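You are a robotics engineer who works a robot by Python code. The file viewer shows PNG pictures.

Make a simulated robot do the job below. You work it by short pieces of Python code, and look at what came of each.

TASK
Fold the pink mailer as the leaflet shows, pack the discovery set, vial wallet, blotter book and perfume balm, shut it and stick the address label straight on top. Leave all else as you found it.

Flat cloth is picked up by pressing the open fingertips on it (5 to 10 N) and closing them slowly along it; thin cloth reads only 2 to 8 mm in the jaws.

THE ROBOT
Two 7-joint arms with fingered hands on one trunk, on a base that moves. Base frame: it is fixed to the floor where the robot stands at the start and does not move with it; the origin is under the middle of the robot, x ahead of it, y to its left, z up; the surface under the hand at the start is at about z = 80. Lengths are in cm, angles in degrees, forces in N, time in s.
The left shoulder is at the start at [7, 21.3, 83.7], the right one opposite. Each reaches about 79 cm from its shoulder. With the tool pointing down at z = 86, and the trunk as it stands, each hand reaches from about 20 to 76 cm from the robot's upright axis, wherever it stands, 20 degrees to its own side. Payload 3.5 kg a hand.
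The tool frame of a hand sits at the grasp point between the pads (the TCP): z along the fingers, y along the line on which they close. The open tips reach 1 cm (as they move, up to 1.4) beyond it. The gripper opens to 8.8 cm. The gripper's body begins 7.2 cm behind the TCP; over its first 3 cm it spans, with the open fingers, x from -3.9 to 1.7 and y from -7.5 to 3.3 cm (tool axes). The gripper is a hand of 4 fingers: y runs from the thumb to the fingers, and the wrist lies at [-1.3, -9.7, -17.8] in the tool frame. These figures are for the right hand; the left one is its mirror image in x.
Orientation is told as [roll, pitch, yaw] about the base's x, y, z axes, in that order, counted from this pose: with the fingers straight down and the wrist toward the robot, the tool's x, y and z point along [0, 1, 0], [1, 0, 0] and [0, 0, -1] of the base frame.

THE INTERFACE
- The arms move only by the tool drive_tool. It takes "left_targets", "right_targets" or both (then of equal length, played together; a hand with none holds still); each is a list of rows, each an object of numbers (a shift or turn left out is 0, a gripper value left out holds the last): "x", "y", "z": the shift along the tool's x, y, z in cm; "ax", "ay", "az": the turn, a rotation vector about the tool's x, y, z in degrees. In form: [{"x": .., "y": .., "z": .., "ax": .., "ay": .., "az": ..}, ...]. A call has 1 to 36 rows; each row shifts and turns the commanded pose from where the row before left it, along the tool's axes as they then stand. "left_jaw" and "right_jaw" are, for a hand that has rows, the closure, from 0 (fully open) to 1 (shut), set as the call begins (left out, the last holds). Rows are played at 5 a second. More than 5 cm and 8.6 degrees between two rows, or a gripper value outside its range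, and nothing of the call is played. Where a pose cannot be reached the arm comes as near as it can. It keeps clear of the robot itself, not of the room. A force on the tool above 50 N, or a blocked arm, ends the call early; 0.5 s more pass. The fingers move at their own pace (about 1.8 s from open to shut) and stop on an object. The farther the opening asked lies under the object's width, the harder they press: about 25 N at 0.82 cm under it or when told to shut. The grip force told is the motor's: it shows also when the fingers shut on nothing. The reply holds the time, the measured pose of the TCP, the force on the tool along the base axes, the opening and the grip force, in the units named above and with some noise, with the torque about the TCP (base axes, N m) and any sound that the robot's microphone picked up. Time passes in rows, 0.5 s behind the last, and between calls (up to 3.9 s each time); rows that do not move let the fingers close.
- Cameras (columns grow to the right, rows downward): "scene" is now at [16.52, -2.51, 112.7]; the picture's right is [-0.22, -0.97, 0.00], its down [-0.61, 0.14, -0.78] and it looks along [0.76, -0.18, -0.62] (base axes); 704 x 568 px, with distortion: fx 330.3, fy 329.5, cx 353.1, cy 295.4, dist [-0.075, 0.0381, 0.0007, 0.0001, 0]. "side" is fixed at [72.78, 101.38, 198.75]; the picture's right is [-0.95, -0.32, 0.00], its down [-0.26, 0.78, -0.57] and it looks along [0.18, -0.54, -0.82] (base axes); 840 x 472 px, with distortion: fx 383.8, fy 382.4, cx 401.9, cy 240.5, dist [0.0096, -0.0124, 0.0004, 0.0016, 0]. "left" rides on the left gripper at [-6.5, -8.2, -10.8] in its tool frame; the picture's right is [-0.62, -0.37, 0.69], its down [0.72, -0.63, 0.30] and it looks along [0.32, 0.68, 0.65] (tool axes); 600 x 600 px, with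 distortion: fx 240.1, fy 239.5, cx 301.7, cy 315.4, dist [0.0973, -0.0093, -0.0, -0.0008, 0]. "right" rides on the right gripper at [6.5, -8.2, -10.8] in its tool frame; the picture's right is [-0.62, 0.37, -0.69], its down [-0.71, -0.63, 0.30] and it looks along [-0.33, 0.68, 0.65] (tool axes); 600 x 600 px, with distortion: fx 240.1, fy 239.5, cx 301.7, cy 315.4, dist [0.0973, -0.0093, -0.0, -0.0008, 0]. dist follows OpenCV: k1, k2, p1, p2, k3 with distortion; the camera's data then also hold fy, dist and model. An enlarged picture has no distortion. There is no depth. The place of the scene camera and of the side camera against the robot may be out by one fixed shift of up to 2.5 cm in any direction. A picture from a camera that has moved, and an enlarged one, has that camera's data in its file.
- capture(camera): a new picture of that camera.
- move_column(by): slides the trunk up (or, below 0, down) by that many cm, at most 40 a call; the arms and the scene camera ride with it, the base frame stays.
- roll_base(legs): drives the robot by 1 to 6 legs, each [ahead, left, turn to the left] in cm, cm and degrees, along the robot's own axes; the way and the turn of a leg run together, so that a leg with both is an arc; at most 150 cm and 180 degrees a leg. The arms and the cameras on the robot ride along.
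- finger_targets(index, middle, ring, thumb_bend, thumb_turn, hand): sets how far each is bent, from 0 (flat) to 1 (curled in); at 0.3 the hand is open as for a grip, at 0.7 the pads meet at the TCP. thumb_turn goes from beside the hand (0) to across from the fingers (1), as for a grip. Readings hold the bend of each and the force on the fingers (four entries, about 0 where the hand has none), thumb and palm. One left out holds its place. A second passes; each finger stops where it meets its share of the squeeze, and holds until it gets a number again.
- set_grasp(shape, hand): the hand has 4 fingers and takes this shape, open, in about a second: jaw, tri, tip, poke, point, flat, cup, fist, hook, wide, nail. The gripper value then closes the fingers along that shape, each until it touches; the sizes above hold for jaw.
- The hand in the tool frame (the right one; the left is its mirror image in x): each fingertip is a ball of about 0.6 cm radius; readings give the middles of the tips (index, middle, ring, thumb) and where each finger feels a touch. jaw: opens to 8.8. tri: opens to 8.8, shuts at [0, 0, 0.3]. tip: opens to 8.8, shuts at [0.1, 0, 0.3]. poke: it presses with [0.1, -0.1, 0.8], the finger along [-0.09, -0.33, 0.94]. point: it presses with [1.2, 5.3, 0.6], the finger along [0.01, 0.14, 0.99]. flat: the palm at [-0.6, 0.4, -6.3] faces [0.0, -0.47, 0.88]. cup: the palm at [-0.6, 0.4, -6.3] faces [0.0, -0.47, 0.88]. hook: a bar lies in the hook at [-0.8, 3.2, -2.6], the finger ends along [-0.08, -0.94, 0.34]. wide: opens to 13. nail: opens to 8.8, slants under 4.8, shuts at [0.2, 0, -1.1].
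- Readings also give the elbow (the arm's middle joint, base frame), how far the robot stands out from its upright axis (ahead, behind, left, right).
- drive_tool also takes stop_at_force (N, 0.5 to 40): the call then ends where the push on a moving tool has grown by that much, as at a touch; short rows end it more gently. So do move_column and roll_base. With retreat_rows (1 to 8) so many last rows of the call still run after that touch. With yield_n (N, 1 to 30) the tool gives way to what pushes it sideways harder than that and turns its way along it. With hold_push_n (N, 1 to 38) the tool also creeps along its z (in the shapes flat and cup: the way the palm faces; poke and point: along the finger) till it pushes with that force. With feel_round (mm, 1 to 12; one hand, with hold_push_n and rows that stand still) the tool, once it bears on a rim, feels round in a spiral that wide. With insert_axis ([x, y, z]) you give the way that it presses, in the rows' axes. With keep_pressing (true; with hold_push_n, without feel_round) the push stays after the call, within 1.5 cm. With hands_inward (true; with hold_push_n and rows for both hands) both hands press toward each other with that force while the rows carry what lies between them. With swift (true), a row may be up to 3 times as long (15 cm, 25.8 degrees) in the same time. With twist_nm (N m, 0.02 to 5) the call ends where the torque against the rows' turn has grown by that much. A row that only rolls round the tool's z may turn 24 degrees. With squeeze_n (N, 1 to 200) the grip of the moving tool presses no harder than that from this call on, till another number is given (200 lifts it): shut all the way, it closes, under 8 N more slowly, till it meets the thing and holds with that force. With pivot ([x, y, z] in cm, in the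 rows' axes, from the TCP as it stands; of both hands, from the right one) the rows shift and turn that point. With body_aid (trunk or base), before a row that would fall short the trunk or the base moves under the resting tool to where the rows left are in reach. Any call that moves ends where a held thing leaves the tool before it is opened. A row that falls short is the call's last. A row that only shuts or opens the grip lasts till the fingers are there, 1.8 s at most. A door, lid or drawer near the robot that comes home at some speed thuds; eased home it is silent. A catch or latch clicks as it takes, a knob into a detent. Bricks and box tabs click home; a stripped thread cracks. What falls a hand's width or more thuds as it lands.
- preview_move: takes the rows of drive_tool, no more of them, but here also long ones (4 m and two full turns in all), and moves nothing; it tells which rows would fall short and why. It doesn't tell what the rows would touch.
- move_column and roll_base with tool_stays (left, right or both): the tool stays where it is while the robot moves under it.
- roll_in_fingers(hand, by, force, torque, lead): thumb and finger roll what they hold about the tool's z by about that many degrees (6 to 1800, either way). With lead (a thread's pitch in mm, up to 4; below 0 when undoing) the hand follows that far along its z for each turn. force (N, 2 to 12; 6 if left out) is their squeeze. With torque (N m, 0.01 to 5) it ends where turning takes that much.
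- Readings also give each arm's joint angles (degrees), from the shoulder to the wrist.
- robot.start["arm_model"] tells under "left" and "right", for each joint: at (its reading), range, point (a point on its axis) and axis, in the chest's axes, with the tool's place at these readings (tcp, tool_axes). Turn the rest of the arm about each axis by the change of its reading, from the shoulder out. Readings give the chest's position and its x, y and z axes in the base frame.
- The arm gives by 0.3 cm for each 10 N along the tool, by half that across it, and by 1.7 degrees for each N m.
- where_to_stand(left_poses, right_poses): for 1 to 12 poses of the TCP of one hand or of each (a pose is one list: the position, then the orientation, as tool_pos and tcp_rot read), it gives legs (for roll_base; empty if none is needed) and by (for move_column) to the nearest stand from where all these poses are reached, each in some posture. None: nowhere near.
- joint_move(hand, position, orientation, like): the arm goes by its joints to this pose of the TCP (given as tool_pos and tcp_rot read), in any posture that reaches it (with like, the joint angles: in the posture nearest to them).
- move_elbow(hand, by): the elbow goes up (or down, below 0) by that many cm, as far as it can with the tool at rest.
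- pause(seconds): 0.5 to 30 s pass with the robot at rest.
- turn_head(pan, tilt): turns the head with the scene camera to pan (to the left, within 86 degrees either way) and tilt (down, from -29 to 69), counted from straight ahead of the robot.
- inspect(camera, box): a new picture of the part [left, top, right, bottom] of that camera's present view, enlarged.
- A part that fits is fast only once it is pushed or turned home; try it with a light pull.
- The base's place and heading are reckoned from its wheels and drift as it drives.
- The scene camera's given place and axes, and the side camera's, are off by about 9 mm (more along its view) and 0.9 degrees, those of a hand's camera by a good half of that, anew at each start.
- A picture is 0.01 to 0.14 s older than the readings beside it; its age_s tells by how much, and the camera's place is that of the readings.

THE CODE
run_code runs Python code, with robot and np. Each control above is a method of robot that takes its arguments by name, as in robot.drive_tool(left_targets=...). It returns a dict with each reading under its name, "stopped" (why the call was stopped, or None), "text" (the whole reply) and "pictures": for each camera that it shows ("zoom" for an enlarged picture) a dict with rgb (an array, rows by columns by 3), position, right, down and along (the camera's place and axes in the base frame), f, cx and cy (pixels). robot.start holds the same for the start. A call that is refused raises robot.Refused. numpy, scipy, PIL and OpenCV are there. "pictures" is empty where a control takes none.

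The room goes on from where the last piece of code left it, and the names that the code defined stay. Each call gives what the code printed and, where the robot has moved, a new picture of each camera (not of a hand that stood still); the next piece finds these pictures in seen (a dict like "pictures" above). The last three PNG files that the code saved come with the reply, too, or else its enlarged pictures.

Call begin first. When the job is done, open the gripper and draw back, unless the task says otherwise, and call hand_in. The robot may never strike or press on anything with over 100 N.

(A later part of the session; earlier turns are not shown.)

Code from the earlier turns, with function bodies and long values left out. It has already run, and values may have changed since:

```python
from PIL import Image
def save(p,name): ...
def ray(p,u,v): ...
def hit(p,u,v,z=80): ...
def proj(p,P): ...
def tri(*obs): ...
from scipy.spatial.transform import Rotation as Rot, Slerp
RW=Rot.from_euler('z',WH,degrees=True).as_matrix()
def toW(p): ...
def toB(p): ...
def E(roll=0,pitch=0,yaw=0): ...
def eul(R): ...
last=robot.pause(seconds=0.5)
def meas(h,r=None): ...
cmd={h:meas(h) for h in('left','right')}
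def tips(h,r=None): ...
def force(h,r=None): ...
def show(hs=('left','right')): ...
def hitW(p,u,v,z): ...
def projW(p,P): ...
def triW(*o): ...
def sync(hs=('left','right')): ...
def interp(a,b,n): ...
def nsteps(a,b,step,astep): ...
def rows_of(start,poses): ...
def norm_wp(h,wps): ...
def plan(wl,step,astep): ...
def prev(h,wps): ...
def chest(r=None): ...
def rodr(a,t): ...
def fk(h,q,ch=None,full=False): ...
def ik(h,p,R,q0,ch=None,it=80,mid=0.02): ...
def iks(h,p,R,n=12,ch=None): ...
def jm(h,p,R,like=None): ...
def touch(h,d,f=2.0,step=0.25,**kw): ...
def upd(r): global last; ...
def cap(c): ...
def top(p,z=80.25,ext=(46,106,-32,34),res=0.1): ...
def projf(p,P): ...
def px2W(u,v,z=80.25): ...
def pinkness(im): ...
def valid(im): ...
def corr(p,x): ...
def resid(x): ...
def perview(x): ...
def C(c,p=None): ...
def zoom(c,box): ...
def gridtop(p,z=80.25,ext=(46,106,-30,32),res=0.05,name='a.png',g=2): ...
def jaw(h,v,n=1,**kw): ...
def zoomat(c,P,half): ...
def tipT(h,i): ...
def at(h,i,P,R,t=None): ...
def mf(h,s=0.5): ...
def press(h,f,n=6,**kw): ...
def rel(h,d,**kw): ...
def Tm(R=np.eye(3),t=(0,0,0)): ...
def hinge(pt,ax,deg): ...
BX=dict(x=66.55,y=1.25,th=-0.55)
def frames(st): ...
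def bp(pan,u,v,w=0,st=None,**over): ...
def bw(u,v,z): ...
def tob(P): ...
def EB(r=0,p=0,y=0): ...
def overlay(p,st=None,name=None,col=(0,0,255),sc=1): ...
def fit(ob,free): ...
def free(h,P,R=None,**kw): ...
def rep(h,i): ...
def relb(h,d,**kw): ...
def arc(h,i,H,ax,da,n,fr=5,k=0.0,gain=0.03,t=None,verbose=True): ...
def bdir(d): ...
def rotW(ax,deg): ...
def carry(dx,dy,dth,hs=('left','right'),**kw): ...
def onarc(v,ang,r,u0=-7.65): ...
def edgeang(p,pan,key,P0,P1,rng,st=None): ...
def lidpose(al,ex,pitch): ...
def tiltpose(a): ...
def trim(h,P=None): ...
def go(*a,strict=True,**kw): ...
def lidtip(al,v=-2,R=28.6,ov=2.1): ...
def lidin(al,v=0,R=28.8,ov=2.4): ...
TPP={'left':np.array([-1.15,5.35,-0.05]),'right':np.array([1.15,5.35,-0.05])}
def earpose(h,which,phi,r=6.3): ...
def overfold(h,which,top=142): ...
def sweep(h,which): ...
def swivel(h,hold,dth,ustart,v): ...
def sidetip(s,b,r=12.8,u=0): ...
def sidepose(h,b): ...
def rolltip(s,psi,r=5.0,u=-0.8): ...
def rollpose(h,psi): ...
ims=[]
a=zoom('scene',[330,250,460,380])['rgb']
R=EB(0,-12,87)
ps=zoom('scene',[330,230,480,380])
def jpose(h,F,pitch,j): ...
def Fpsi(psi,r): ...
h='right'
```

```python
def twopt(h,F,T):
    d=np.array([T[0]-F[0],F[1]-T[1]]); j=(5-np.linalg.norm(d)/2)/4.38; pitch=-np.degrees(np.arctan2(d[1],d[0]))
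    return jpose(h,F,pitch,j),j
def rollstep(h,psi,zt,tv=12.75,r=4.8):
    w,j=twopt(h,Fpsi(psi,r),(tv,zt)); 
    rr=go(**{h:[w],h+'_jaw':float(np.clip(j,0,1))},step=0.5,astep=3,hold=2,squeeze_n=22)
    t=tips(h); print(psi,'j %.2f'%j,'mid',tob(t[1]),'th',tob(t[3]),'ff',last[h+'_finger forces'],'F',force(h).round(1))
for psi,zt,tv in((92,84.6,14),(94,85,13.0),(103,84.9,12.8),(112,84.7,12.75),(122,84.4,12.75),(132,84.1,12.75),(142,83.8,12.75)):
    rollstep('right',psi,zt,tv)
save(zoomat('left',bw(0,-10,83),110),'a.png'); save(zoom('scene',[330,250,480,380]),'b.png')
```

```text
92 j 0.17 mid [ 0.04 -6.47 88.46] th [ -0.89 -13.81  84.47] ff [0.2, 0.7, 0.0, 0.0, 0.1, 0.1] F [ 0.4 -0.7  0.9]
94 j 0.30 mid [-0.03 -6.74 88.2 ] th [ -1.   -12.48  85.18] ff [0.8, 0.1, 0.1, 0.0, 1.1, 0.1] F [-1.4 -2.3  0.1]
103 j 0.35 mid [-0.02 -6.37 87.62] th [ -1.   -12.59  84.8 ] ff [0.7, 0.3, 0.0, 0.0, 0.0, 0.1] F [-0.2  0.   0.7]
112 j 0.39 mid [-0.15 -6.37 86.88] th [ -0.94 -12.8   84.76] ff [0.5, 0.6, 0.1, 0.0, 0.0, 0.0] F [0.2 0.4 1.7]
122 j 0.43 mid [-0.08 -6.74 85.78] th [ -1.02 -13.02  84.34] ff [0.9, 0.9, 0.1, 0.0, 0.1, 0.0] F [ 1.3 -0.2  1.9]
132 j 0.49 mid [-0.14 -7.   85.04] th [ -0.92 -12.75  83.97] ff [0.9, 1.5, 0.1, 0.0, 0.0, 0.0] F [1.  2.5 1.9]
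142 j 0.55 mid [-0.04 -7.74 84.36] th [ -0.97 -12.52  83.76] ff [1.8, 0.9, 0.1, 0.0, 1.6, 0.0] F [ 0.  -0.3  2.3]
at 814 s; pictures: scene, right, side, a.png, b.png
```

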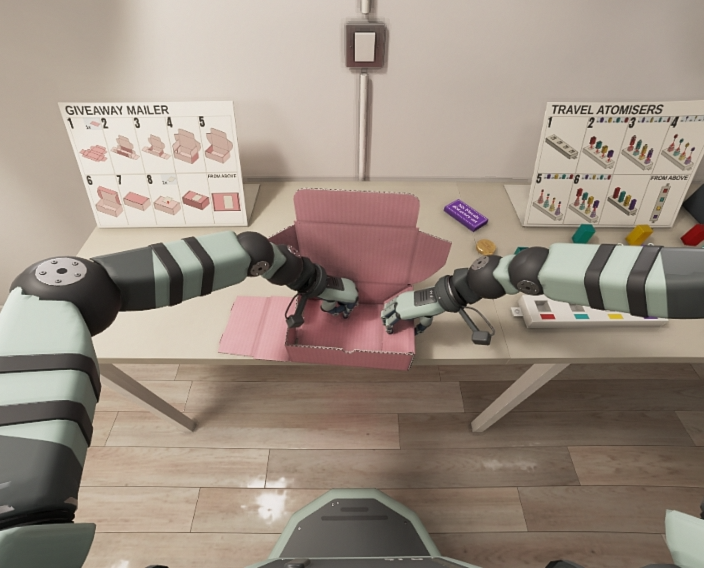

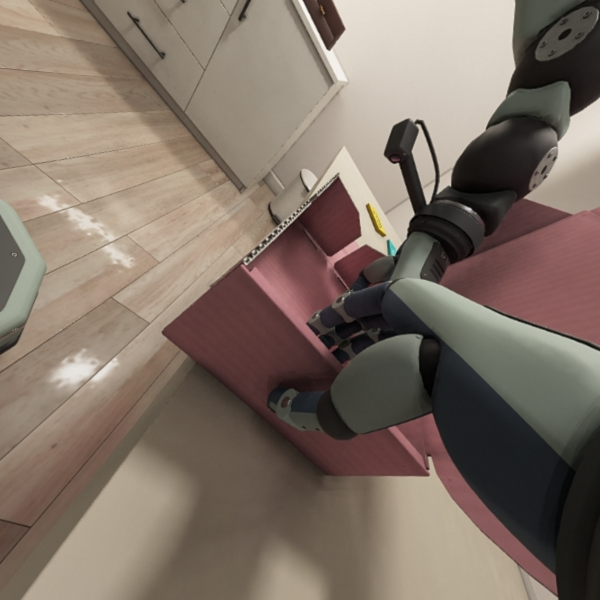

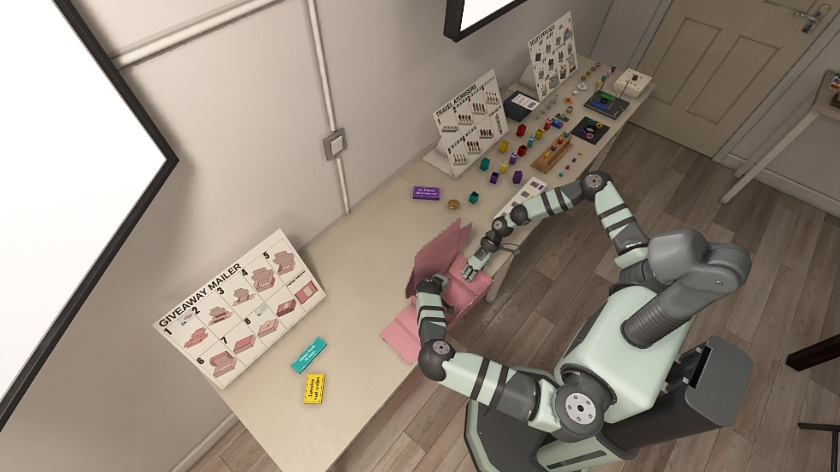

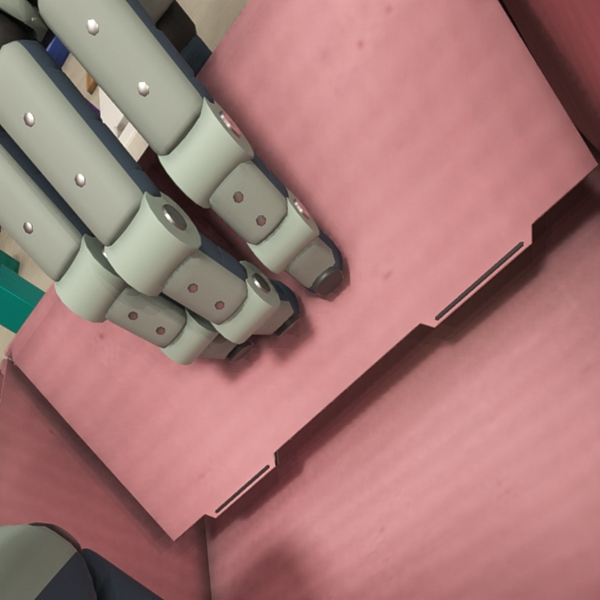

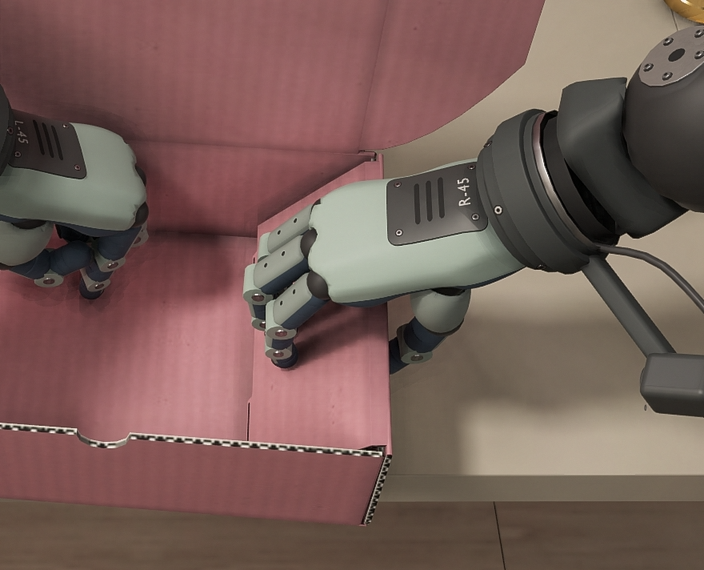

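```python
for psi,zt,tv in((151,83.6,12.7),(159,83.4,12.7),(166,83.2,12.7),(172,83.1,12.7),(177,83,12.7),(181,82.9,12.65)):
    rollstep('right',psi,zt,tv)
jaw('right',1.0,4,squeeze_n=22); show('right'); print([tob(t) for t in tips('right')])
save(zoomat('left',bw(0,-10,83),110),'a.png')
```

```text
151 j 0.62 mid [-0.1  -8.25 83.7 ] th [ -1.01 -12.55  83.54] ff [1.4, 0.5, 0.0, 0.0, 0.7, 0.1] F [0.9 1.1 1.2]
159 j 0.69 mid [-0.07 -8.96 83.34] th [ -0.9  -12.26  83.29] ff [1.3, 0.7, 0.0, 0.0, 2.7, 0.1] F [-0.1 -0.8  2.6]
166 j 0.75 mid [-0.03 -9.14 83.34] th [ -0.93 -12.41  83.44] ff [6.0, 2.9, 0.6, 0.0, 8.1, 0.1] F [0.2 1.1 3.6]
172 j 0.80 mid [-0.17 -9.29 83.13] th [ -1.05 -12.34  83.38] ff [9.6, 5.6, 1.5, 0.0, 12.8, 0.1] F [0.1 3.  6.1]
  off right [-0.14  0.4   0.39] 1.0
177 j 0.85 mid [-0.21 -9.34 83.14] th [ -1.06 -12.39  83.43] ff [14.3, 8.2, 2.1, 0.1, 17.5, 0.0] F [0.5 5.7 6.7]
  off right [-0.11  0.54  0.47] 1.2
181 j 0.89 mid [-0.19 -9.34 83.13] th [ -1.06 -12.39  83.42] ff [14.8, 9.2, 2.2, 0.0, 18.6, 0.0] F [1.3 6.  7.1]
right p [ 51.14 -10.1   83.54] rpy [-0.2  3.2 84.8] F [1.  5.8 7.9] open 1.98 ff [14.8, 9.2, 2.2, 0.1, 18.3, 0.1]
[array([-1.61, -9.47, 83.14]), array([-0.2 , -9.35, 83.13]), array([ 1.3 , -9.44, 83.47]), array([ -1.06, -12.4 ,  83.42])]
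at 823 s; pictures: scene, right, side, a.png
```

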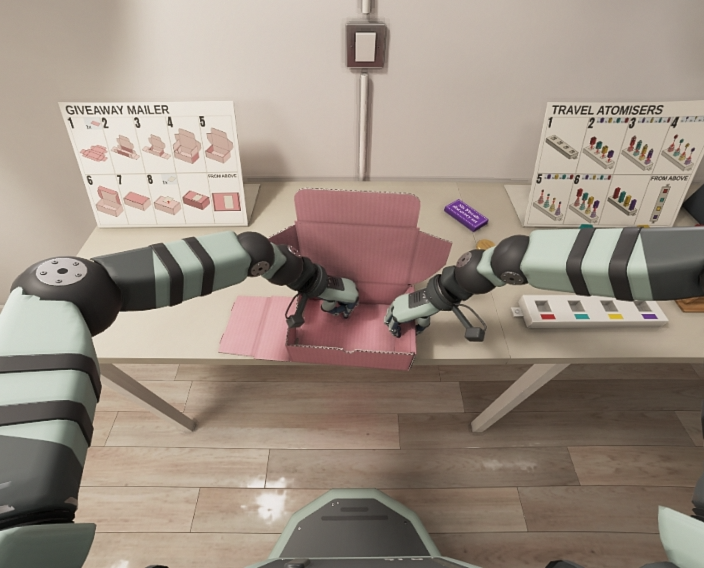

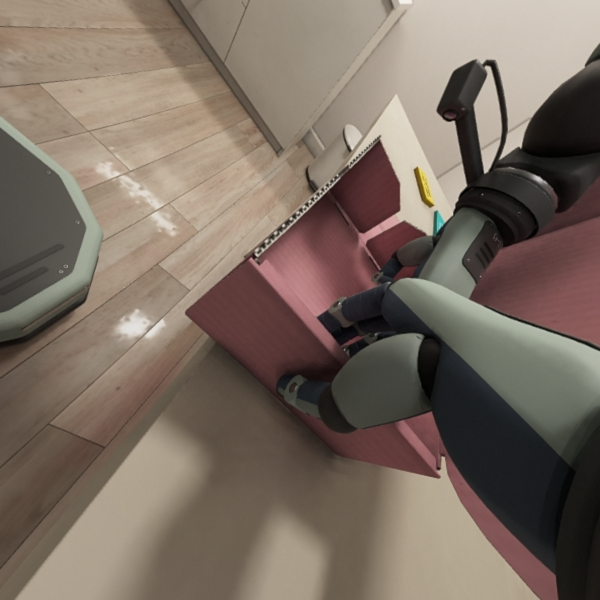

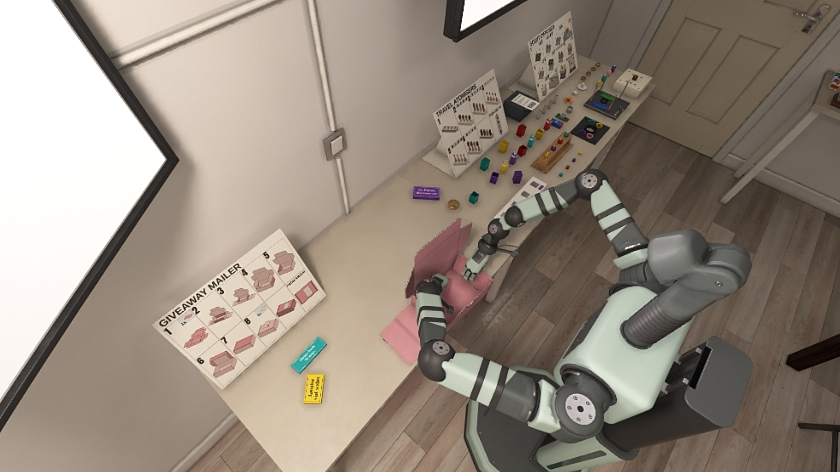

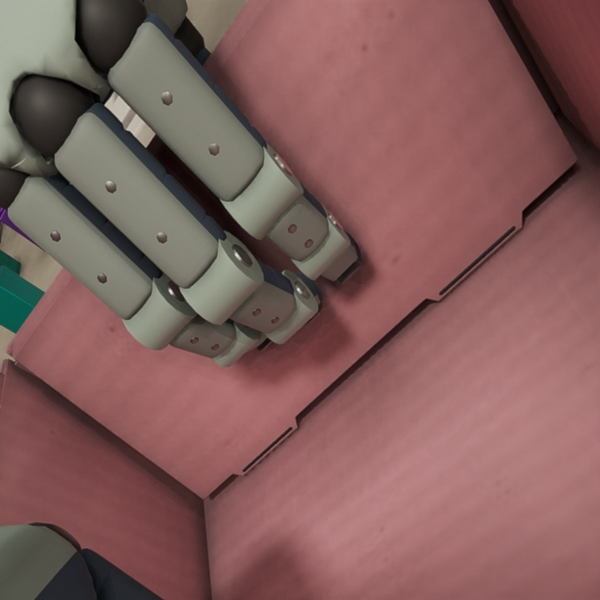

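```python
relb('right',[0,0.45,0.45],hold=2,quiet=True); show('right'); print([tob(t) for t in tips('right')])
zl=zoomat('left',bw(0,-10,83),130); zs=zoom('scene',[385,335,435,380]); zr=zoom('right',[170,220,330,380])
BX.update(sideR=88,brR=90,inR=72)
Image.fromarray(np.hstack([overlay(zl),zr['rgb']])).save('a.png'); overlay(zs,name='b.png')
```

```text
right p [ 51.15 -10.16  83.52] rpy [-0.2  4.  85. ] F [-1.   1.9  2. ] open 1.93 ff [12.1, 7.7, 2.1, 0.0, 18.7, 0.1]
[array([-1.6 , -9.54, 83.1 ]), array([-0.18, -9.41, 83.09]), array([ 1.32, -9.49, 83.43]), array([ -1.04, -12.46,  83.42])]
at 824 s; pictures: scene, side, a.png, b.png
```

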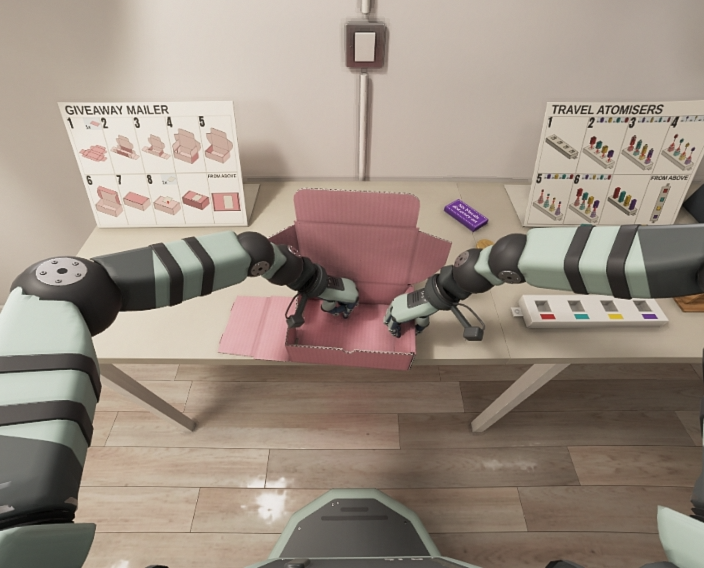

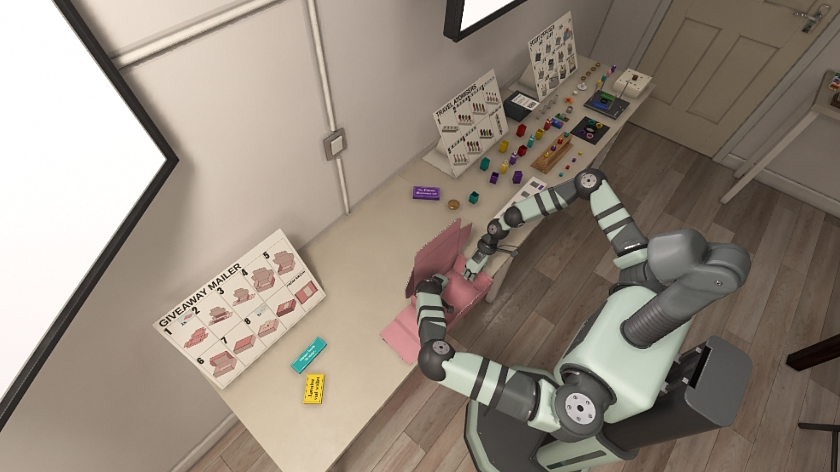

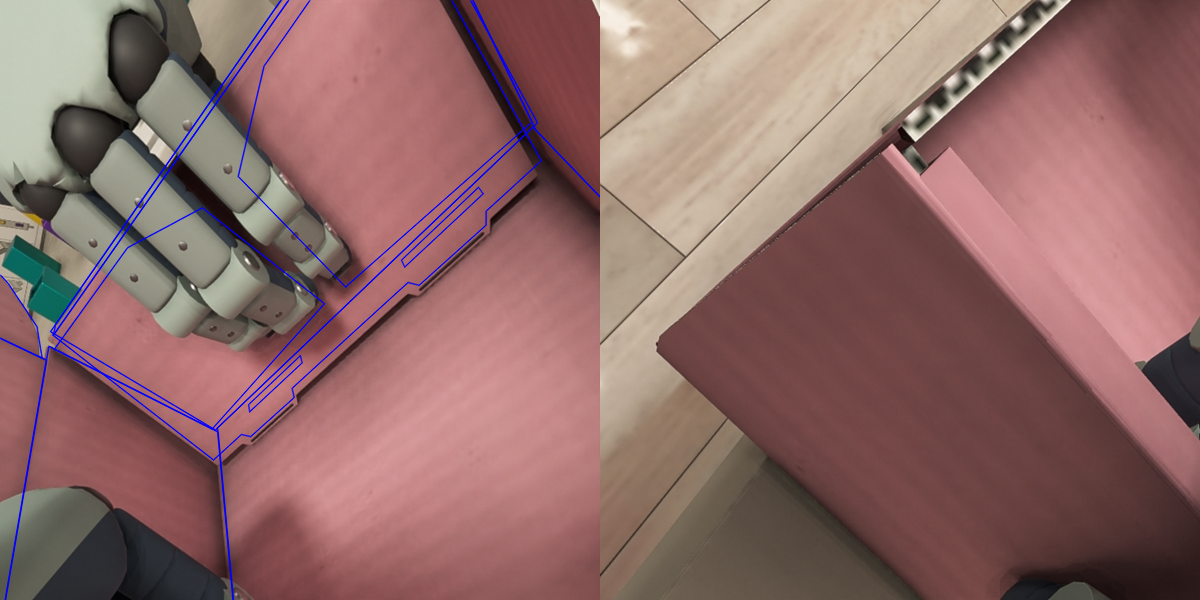

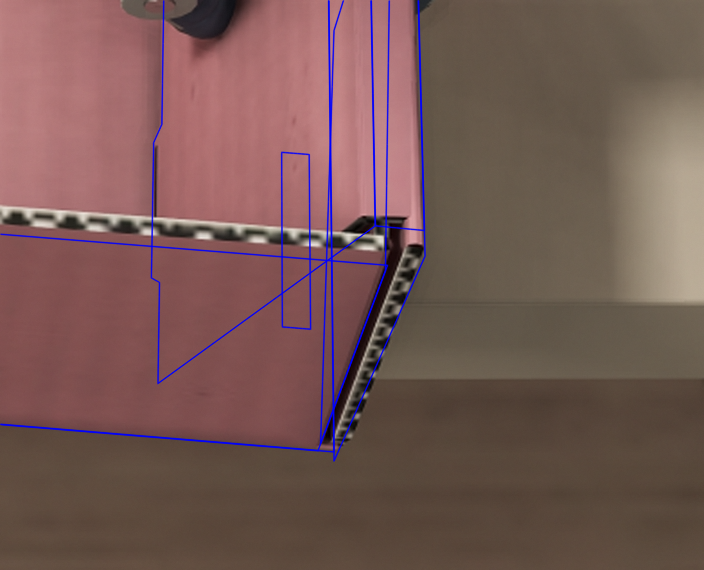

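```python
def wrench(h,P,n=6):
    Fs=[];Ts=[]
    for i in range(n):
        upd(robot.pause(seconds=0.5)); Fs.append(force(h)); Ts.append(np.array(last[h+'_ft_torque'])@RW)
    F=np.mean(Fs,0);T=np.mean(Ts,0)*100+np.cross(meas(h)[0]-P,F)
    Q=Rot.from_euler('z',BX['th'],degrees=True).as_matrix()
    print('F box',(F@Q).round(1),'T box Ncm',(T@Q).round(1))
wrench('right',bw(0,-11.8,80.1))
print([l for l in last['text'].split('\n') if l.startswith('right')])
zs=zoom('scene',[385,275,435,325]); save(zs,'b.png')
zr=zoom('right',[390,400,490,500]); zr2=zoom('right',[210,215,310,315]); Image.fromarray(np.hstack([zr['rgb'],zr2['rgb']])).save('a.png')
```

```text
F box [0.2 1.7 1.8] T box Ncm [13.2  1.3  3.4]
['right_tool_pos: [68.99, 31.36, 83.46]', 'right_tcp_rot: [-0.2, 4.2, 62.3]', 'right_ft_force: [0.6, 0.8, 1.3]', 'right_mean force: [0.1, 0.37, 1.86]', 'right_ft_torque: [0.11, -0.06, 0.06]', 'right_opening: 1.82', 'right_grasp_force: 21.9', 'right_shape: jaw', 'right_bend: [0.64, 0.63, 0.63, 0.62, 1.0]', 'right_finger forces: [10.8, 5.9, 2.0, 0.0, 17.7, 0.0]', 'right_fingertips: [[0.48, 1.47, 0.19], [-0.9, 1.51, 0.17], [-2.26, 1.4, 0.01], [0.0, -1.29, 0.11]]', 'right_touch: [[0.46, 1.08, 0.32], [-1.07, 1.07, 0.57], [-2.32, 1.04, 0.15], [-0.04, -1.0, 0.12]]', 'right_joint angles: [110.0, 31.8, 42.8, 98.6, 19.0, -20.8, -101.4]', 'right_elbow: [45.64, 14.37, 120.82]']
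at 827 s; pictures: scene, side, b.png, a.png
```

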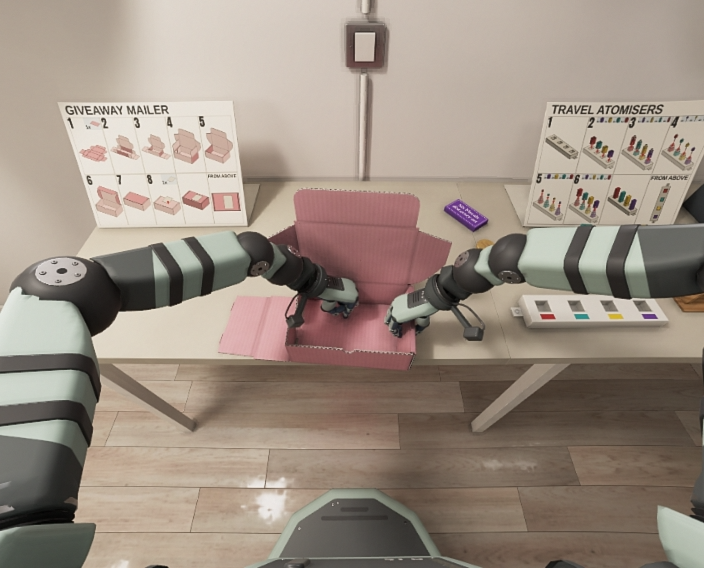

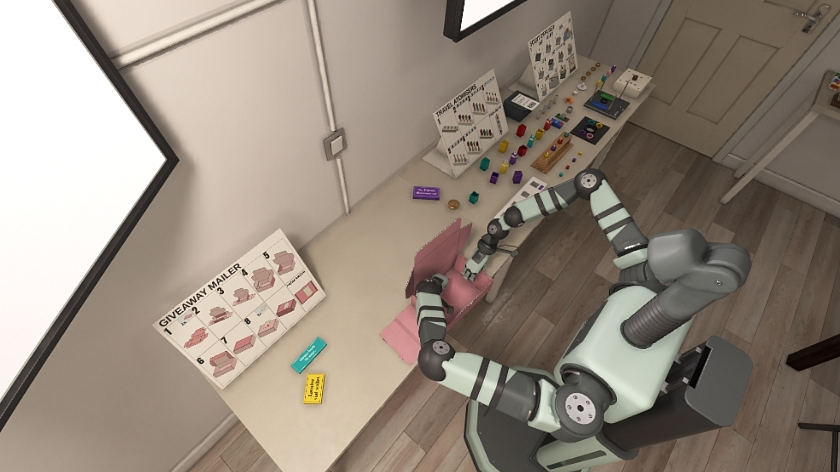

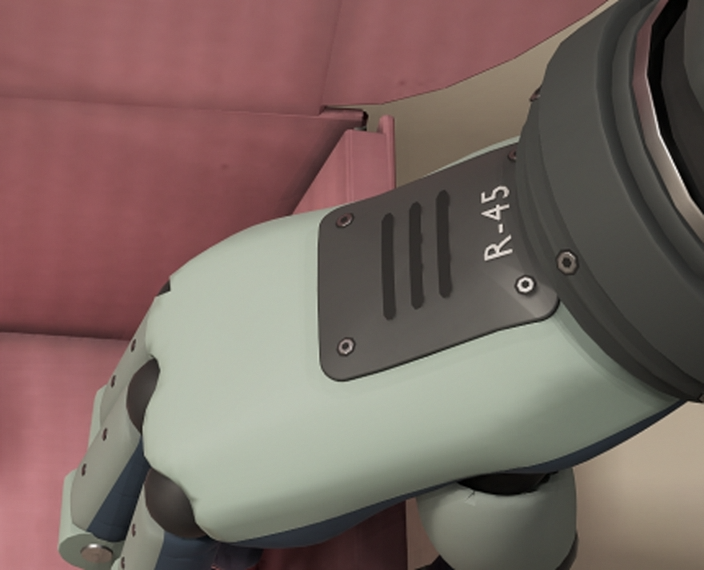

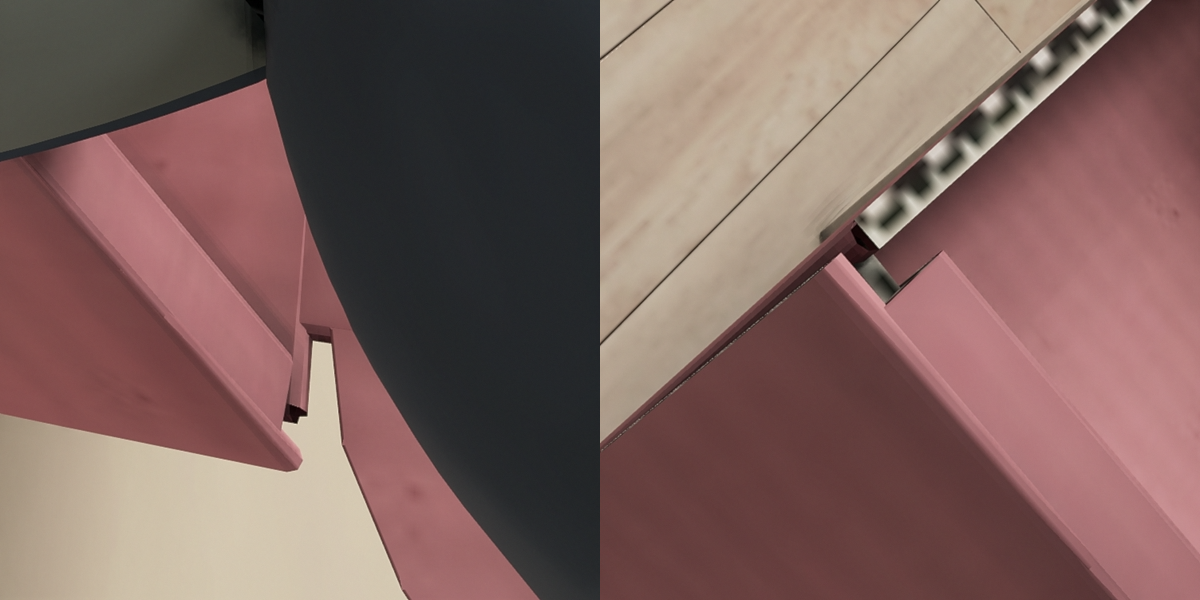

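```python
sync('right')
jaw('right',0.66,3)
p,R=cmd['right']; q=tob(p)
r=go(right=[(bw(q[0],-10.65,82.0),EB(0,2,90))],step=0.3,hold=1,stop_at_force=5); show('right'); print([tob(t) for t in tips('right')],last['right_touch'])
for j in(0.75,0.82,0.9,1.0):
    jaw('right',j,4,squeeze_n=200); show('right')
save(zoomat('left',bw(0,-10,83),110),'a.png')
```

```text
right p [51.29 -9.71 81.93] rpy [ 0.1  2.1 84.7] F [-0.2  0.7 -0.6] open 2.89 ff [0.0, 0.0, 0.0, 0.0, 0.1, 0.1]
Traceback (most recent call last):
  File "code88", line 5, in <module>
    r=go(right=[(bw(q[0],-10.65,82.0),EB(0,2,90))],step=0.3,hold=1,stop_at_force=5); show('right'); print([tob(t) for t in tips('right')],last['right_touch'])
                                                                                                                                          ~~~~^^^^^^^^^^^^^^^
KeyError: 'right_touch'
at 831 s; pictures: scene, right, side
```

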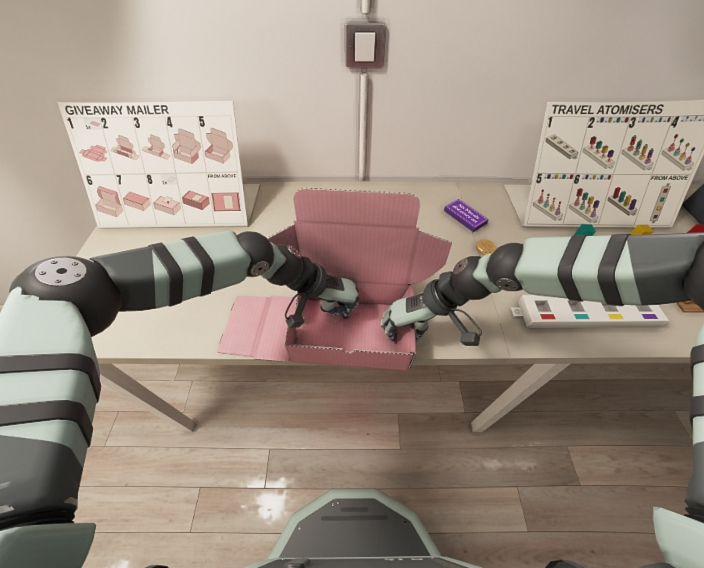

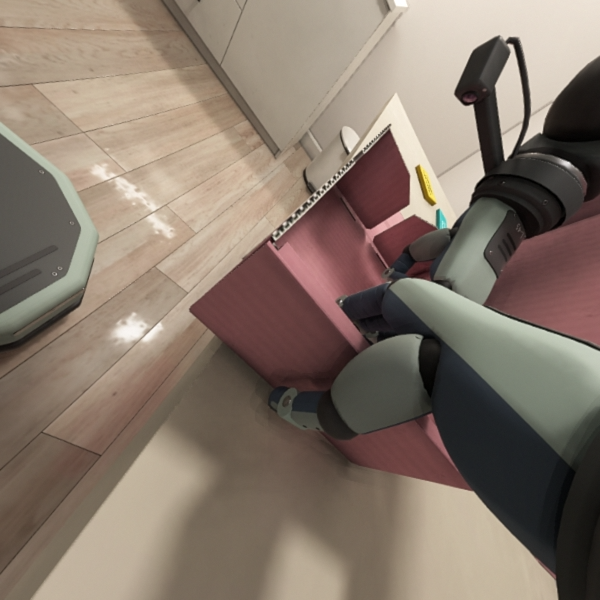

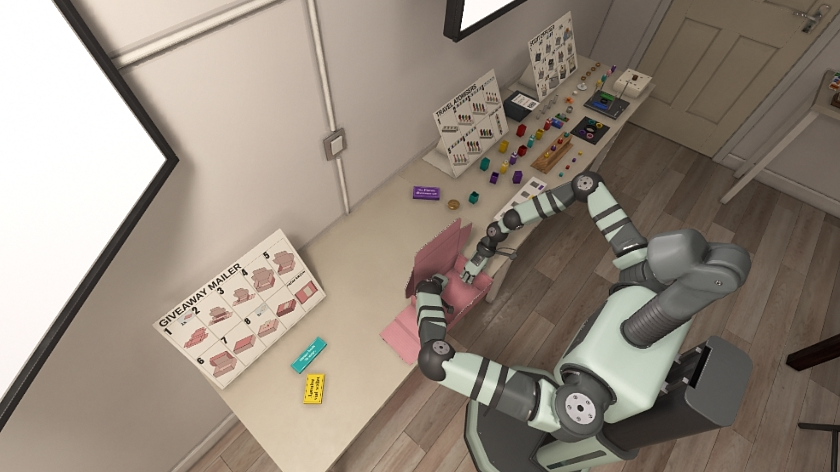

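```python
for j in(0.72,0.78,0.84,0.9,1.0):
    c=12.55-(last['right_opening']/2+0.6)+0.1
    go(right=[(bw(q[0],-c,82.0),EB(0,2,90))],right_jaw=j,squeeze_n=200,hold=4,quiet=True); show('right'); print([tob(t) for t in tips('right')][1::2],last.get('right_touch'))
save(zoomat('left',bw(0,-10,83),110),'a.png')
```

```text
right p [51.3  -9.7  81.95] rpy [ 0.1  2.2 84.7] F [-0.9  0.7  0.5] open 2.34 ff [0.2, 0.4, 0.1, 0.1, 0.2, 0.0]
[array([-0.04, -8.77, 81.61]), array([ -0.97, -12.64,  81.74])] [[0.51, 1.36, 0.54], [-0.93, 1.32, 0.49], None, None]
right p [51.19 -9.93 81.98] rpy [ 0.1  2.1 84.8] F [-0.6  2.6 -0.4] open 2.13 ff [3.9, 1.8, 2.7, 0.1, 5.9, 0.1]
[array([-0.08, -9.19, 81.62]), array([ -1.03, -12.48,  81.75])] [[0.44, 1.19, 0.42], [-0.91, 1.17, 0.32], [-2.4, 1.13, 0.17], [-0.02, -1.15, 0.2]]
right p [ 51.21 -10.28  81.9 ] rpy [ 0.1  2.2 84.7] F [-0.9 -2.5 -1. ] open 1.7 ff [1.7, 0.4, 0.6, 0.0, 4.8, 0.0]
[array([-0.05, -9.91, 81.68]), array([ -0.99, -12.57,  81.78])] [[0.45, 0.75, 0.31], [-0.89, 0.75, 0.31], [-2.28, 0.8, -0.03], [0.03, -0.91, 0.29]]
right p [ 51.19 -10.43  81.95] rpy [ 0.1  2.4 84.6] F [-2.3 -3.6 -0.5] open 1.15 ff [2.0, 0.3, 0.5, 0.1, 7.0, 0.0]
[array([ -0.14, -10.29,  81.74]), array([ -0.98, -12.36,  81.73])] [[0.53, 0.58, 0.3], None, [-2.17, 0.54, -0.12], [0.02, -0.64, 0.2]]
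right p [ 51.42 -10.52  81.89] rpy [ 0.2  2.2 84.4] F [ 2.4 -0.9  0.3] open 0.93 ff [13.5, 4.5, 1.5, 0.0, 20.5, 0.0]
[array([  0.21, -10.5 ,  81.69]), array([ -0.82, -12.19,  81.8 ])] [[1.02, 0.47, 0.21], [-0.88, 0.54, 0.19], [-2.29, 0.51, -0.09], [0.08, -0.49, 0.13]]
at 839 s; pictures: scene, right, side, a.png
```

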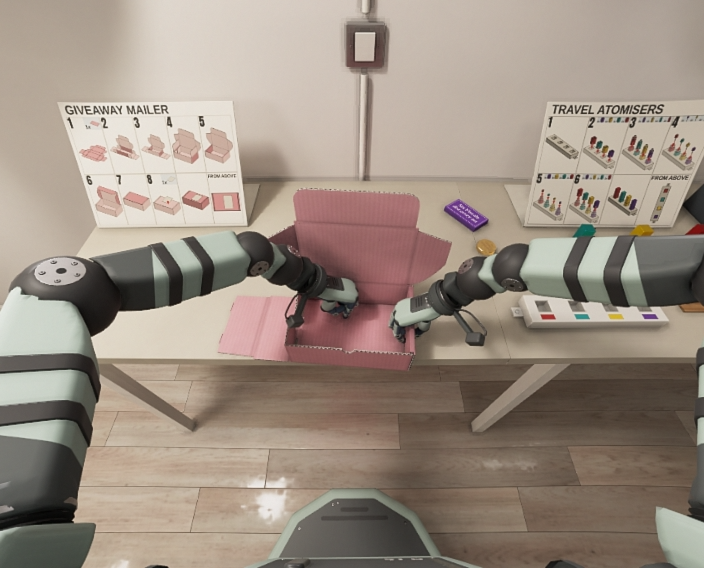

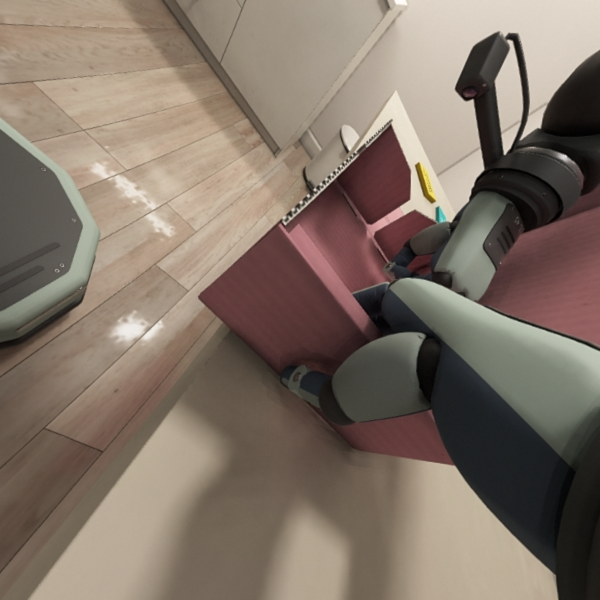

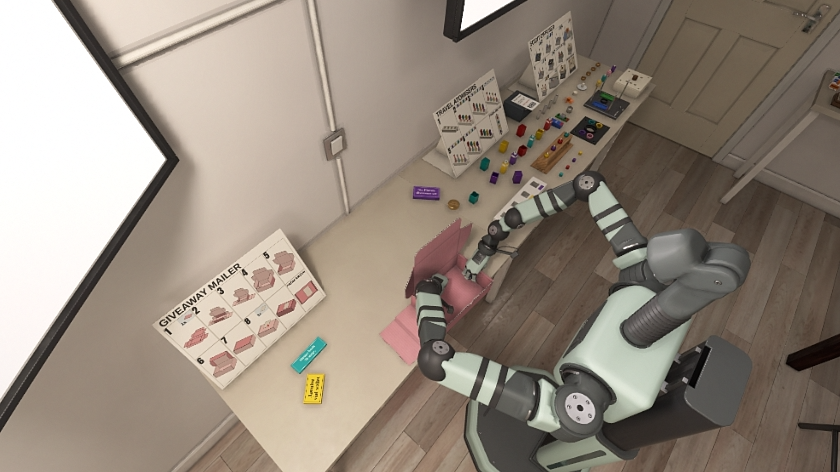

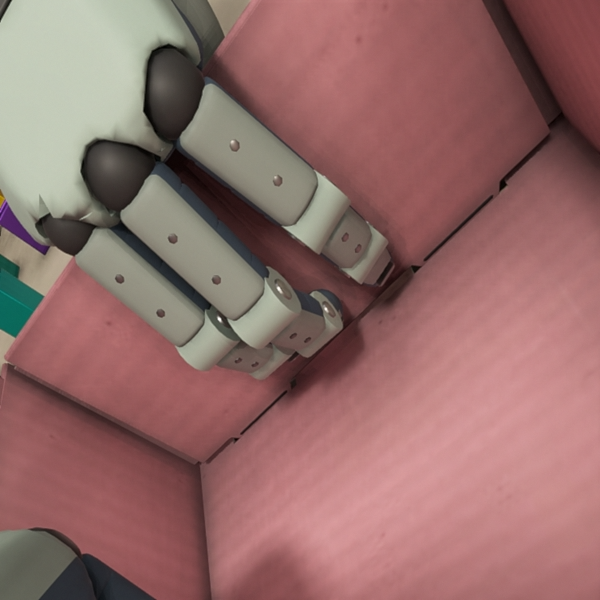

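```python
show()
print(BX)
p=cap('scene'); save(p,'s.png')
p=cap('right'); save(p,'r.png')
p=cap('left'); save(p,'l.png')
```

```text
left p [56.97  2.55 81.19] rpy [  0.3  -1.  -76.9] F [-3.2  0.9 18.6] open 0.03 ff [18.8, 0.1, 0.0, 0.0, 0.1, 0.1]
right p [ 51.42 -10.52  81.89] rpy [ 0.2  2.2 84.4] F [ 2.4 -0.9  0.3] open 0.93 ff [13.5, 4.5, 1.5, 0.0, 20.5, 0.0]
{'x': 53.24, 'y': 0.77, 'th': -5.4, 'front': 87.92, 'back': 87, 'lid': -1, 'dustL': 18.28, 'tuck': -2.16, 'beL': 90, 'feL': 90, 'feR': 88, 'beR': 88, 'sideR': 88, 'brR': 90, 'inR': 72}
at 839 s; pictures: s.png, r.png, l.png
```

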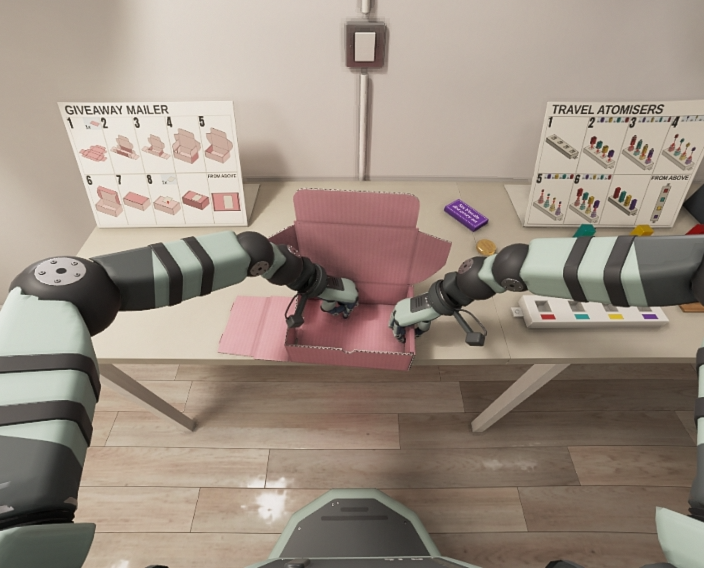

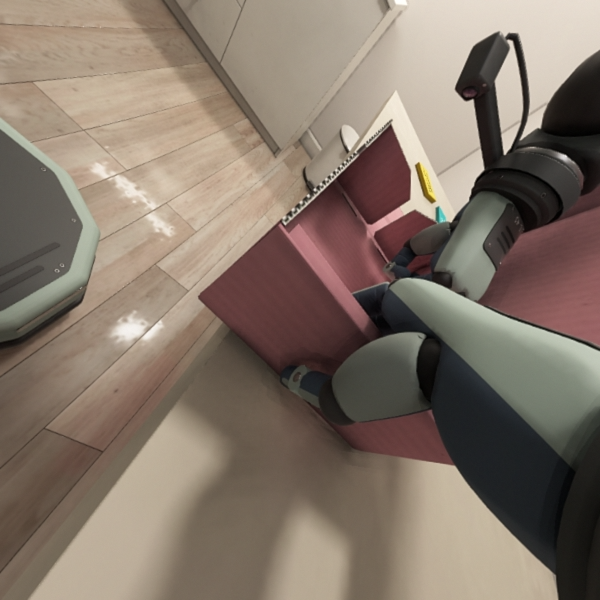

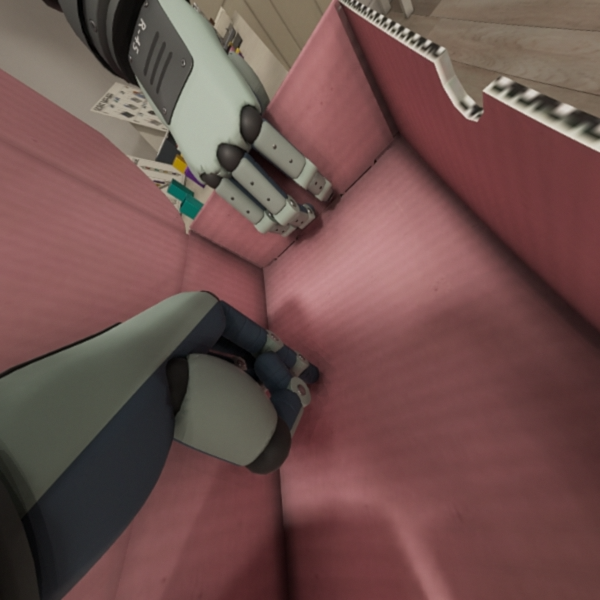

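```python
z=zoom('left',[240,120,420,300]); save(z,'z0.png')
r=jaw('right',0.8,n=5); print(r['text'] if isinstance(r,dict) else r)
z=zoom('left',[240,120,420,300]); save(z,'z1.png')
print([np.round(tob(t),2) for t in tips('right')])
```

```text
>> heard: click, click
time: 840.6
left_tool_pos: [79.21, 40.9, 81.19]
left_tcp_rot: [0.2, -0.9, -99.4]
left_ft_force: [-1.3, 0.9, 18.7]
left_mean force: [-2.07, 0.7, 18.53]
left_still pressing with: 18
left_ft_torque: [-0.12, 0.1, -0.02]
left_opening: 0.03
left_grasp_force: 0.0
left_shape: poke
left_bend: [0.68, 0.93, 0.95, 1.0, 1.0]
left_finger forces: [18.5, 0.0, 0.0, 0.1, 0.1, 0.0]
left_fingertips: [[0.0, 0.22, 0.25], [0.81, -0.33, -3.91], [2.05, -0.64, -4.75], [-0.5, -0.24, -3.55]]
left_touch: [[-0.41, 0.68, 0.92], -, -, -]
left_joint angles: [90.9, 23.3, 65.9, 79.3, 29.6, -16.2, -103.3]
left_elbow: [73.19, 74.25, 112.98]
right_tool_pos: [68.9, 30.86, 82.0]
right_tcp_rot: [0.2, 2.2, 61.9]
right_ft_force: [-0.1, -0.2, 0.0]
right_mean force: [0.38, -0.02, -0.76]
right_ft_torque: [-0.02, 0.0, -0.02]
right_opening: 1.85
right_grasp_force: 0.1
right_shape: jaw
right_bend: [0.62, 0.63, 0.62, 0.61, 1.0]
right_finger forces: [0.0, 0.0, 0.0, 0.0, 0.0, 0.0]
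right_fingertips: [[0.53, 1.47, 0.23], [-0.94, 1.4, 0.3], [-2.33, 1.48, -0.02], [-0.04, -1.58, 0.18]]
right_joint angles: [107.5, 33.1, 42.0, 97.3, 16.1, -21.1, -103.0]
right_elbow: [45.27, 13.71, 119.55]
right joints allow a turn about the tool's z of: [190.0, -120.0]
trunk travel left (down, up): [-70.1, 13.9]
robot x, y, heading: [28.71, 59.0, -22.4]
stands out: [57.8, 26.5, 38.1, 43.6]
chest position: [29.08, 59.18, 113.77]
chest axes: [[0.926, -0.3775, -0.0011], [0.3775, 0.926, 0.0004], [0.0009, -0.0008, 1.0]]
head pan, tilt: [0.0, 54.9]
heard: click, click
[array([ -1.4 , -10.09,  81.72]), array([  0.06, -10.17,  81.64]), array([  1.46, -10.08,  81.96]), array([ -0.85, -13.14,  81.88])]
at 841 s; pictures: scene, right, side, z0.png, z1.png
```

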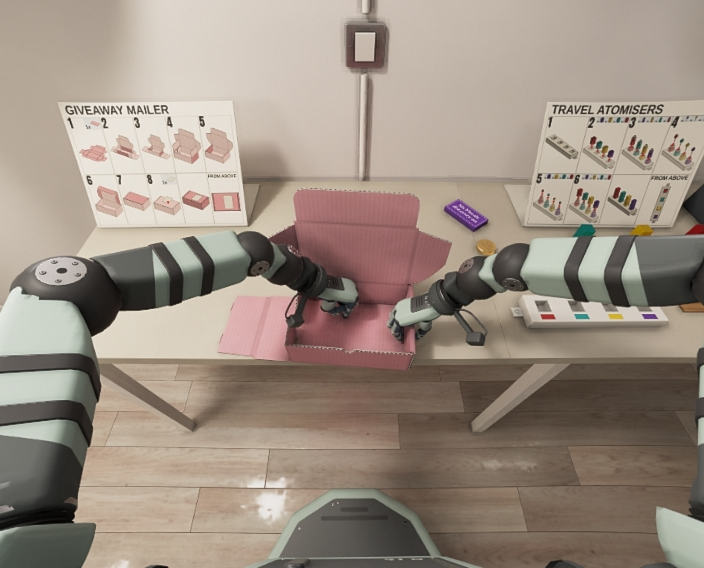

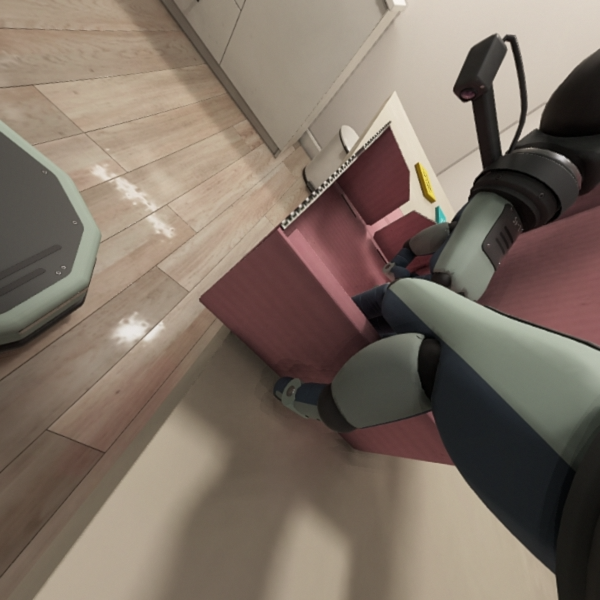

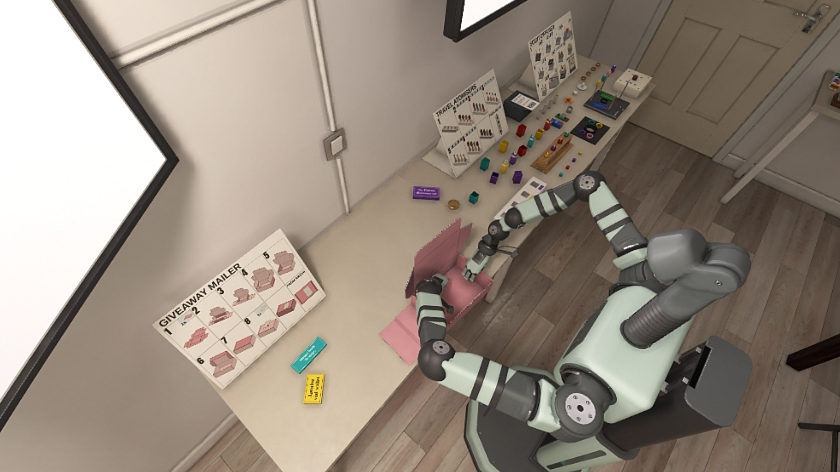

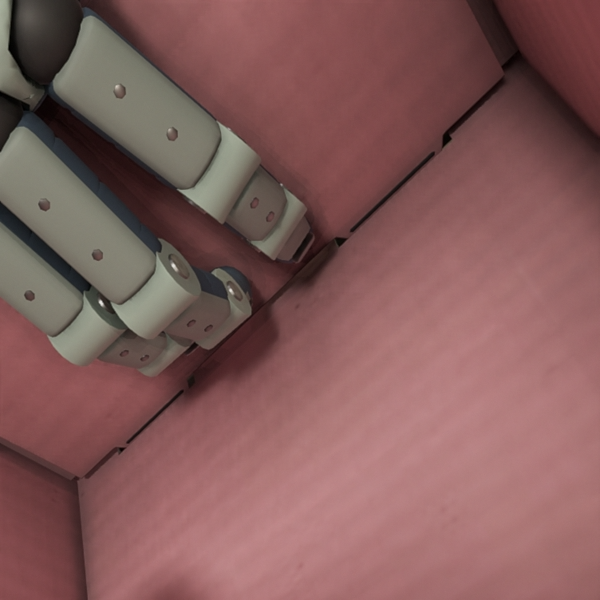

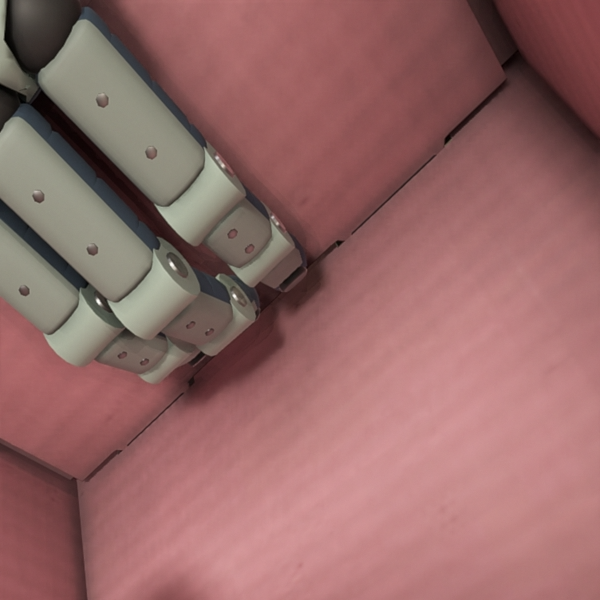

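```python
r=jaw('right',0.6,n=4)
sync(('right',))
rel('right',[0,0,10])
show()
z=zoom('left',[200,0,440,300]); save(z,'z1.png')
print(cmd)
print({k:last[k] for k in last if 'joint angles' in k or 'heading' in k})
```

```text
left p [56.97  2.56 81.19] rpy [  0.2  -0.9 -76.9] F [-2.1  0.6 19. ] open 0.03 ff [18.8, 0.0, 0.0, 0.0, 0.0, 0.0]
right p [ 50.99 -10.65  92.01] rpy [ 0.2  2.2 84.3] F [1.1 0.1 0.8] open 3.5 ff [0.1, 0.0, 0.0, 0.1, 0.0, 0.0]
{'left': (array([56.7 ,  2.24, 81.15]), array([[ 0.97,  0.22,  0.01],
       [ 0.22, -0.97, -0.02],
       [ 0.01,  0.02, -1.  ]])), 'right': (array([ 51.27, -10.51,  92.05]), array([[-1.  ,  0.1 , -0.01],
       [ 0.1 ,  0.99, -0.04],
       [ 0.  , -0.04, -1.  ]]))}
{'left_joint angles': [91.0, 23.3, 66.0, 79.4, 29.8, -16.2, -103.3], 'right_joint angles': [121.8, 36.3, 45.1, 103.3, 23.6, -28.2, -96.8], 'robot x, y, heading': [28.71, 59.0, -22.4]}
at 843 s; pictures: scene, right, side, z1.png
```

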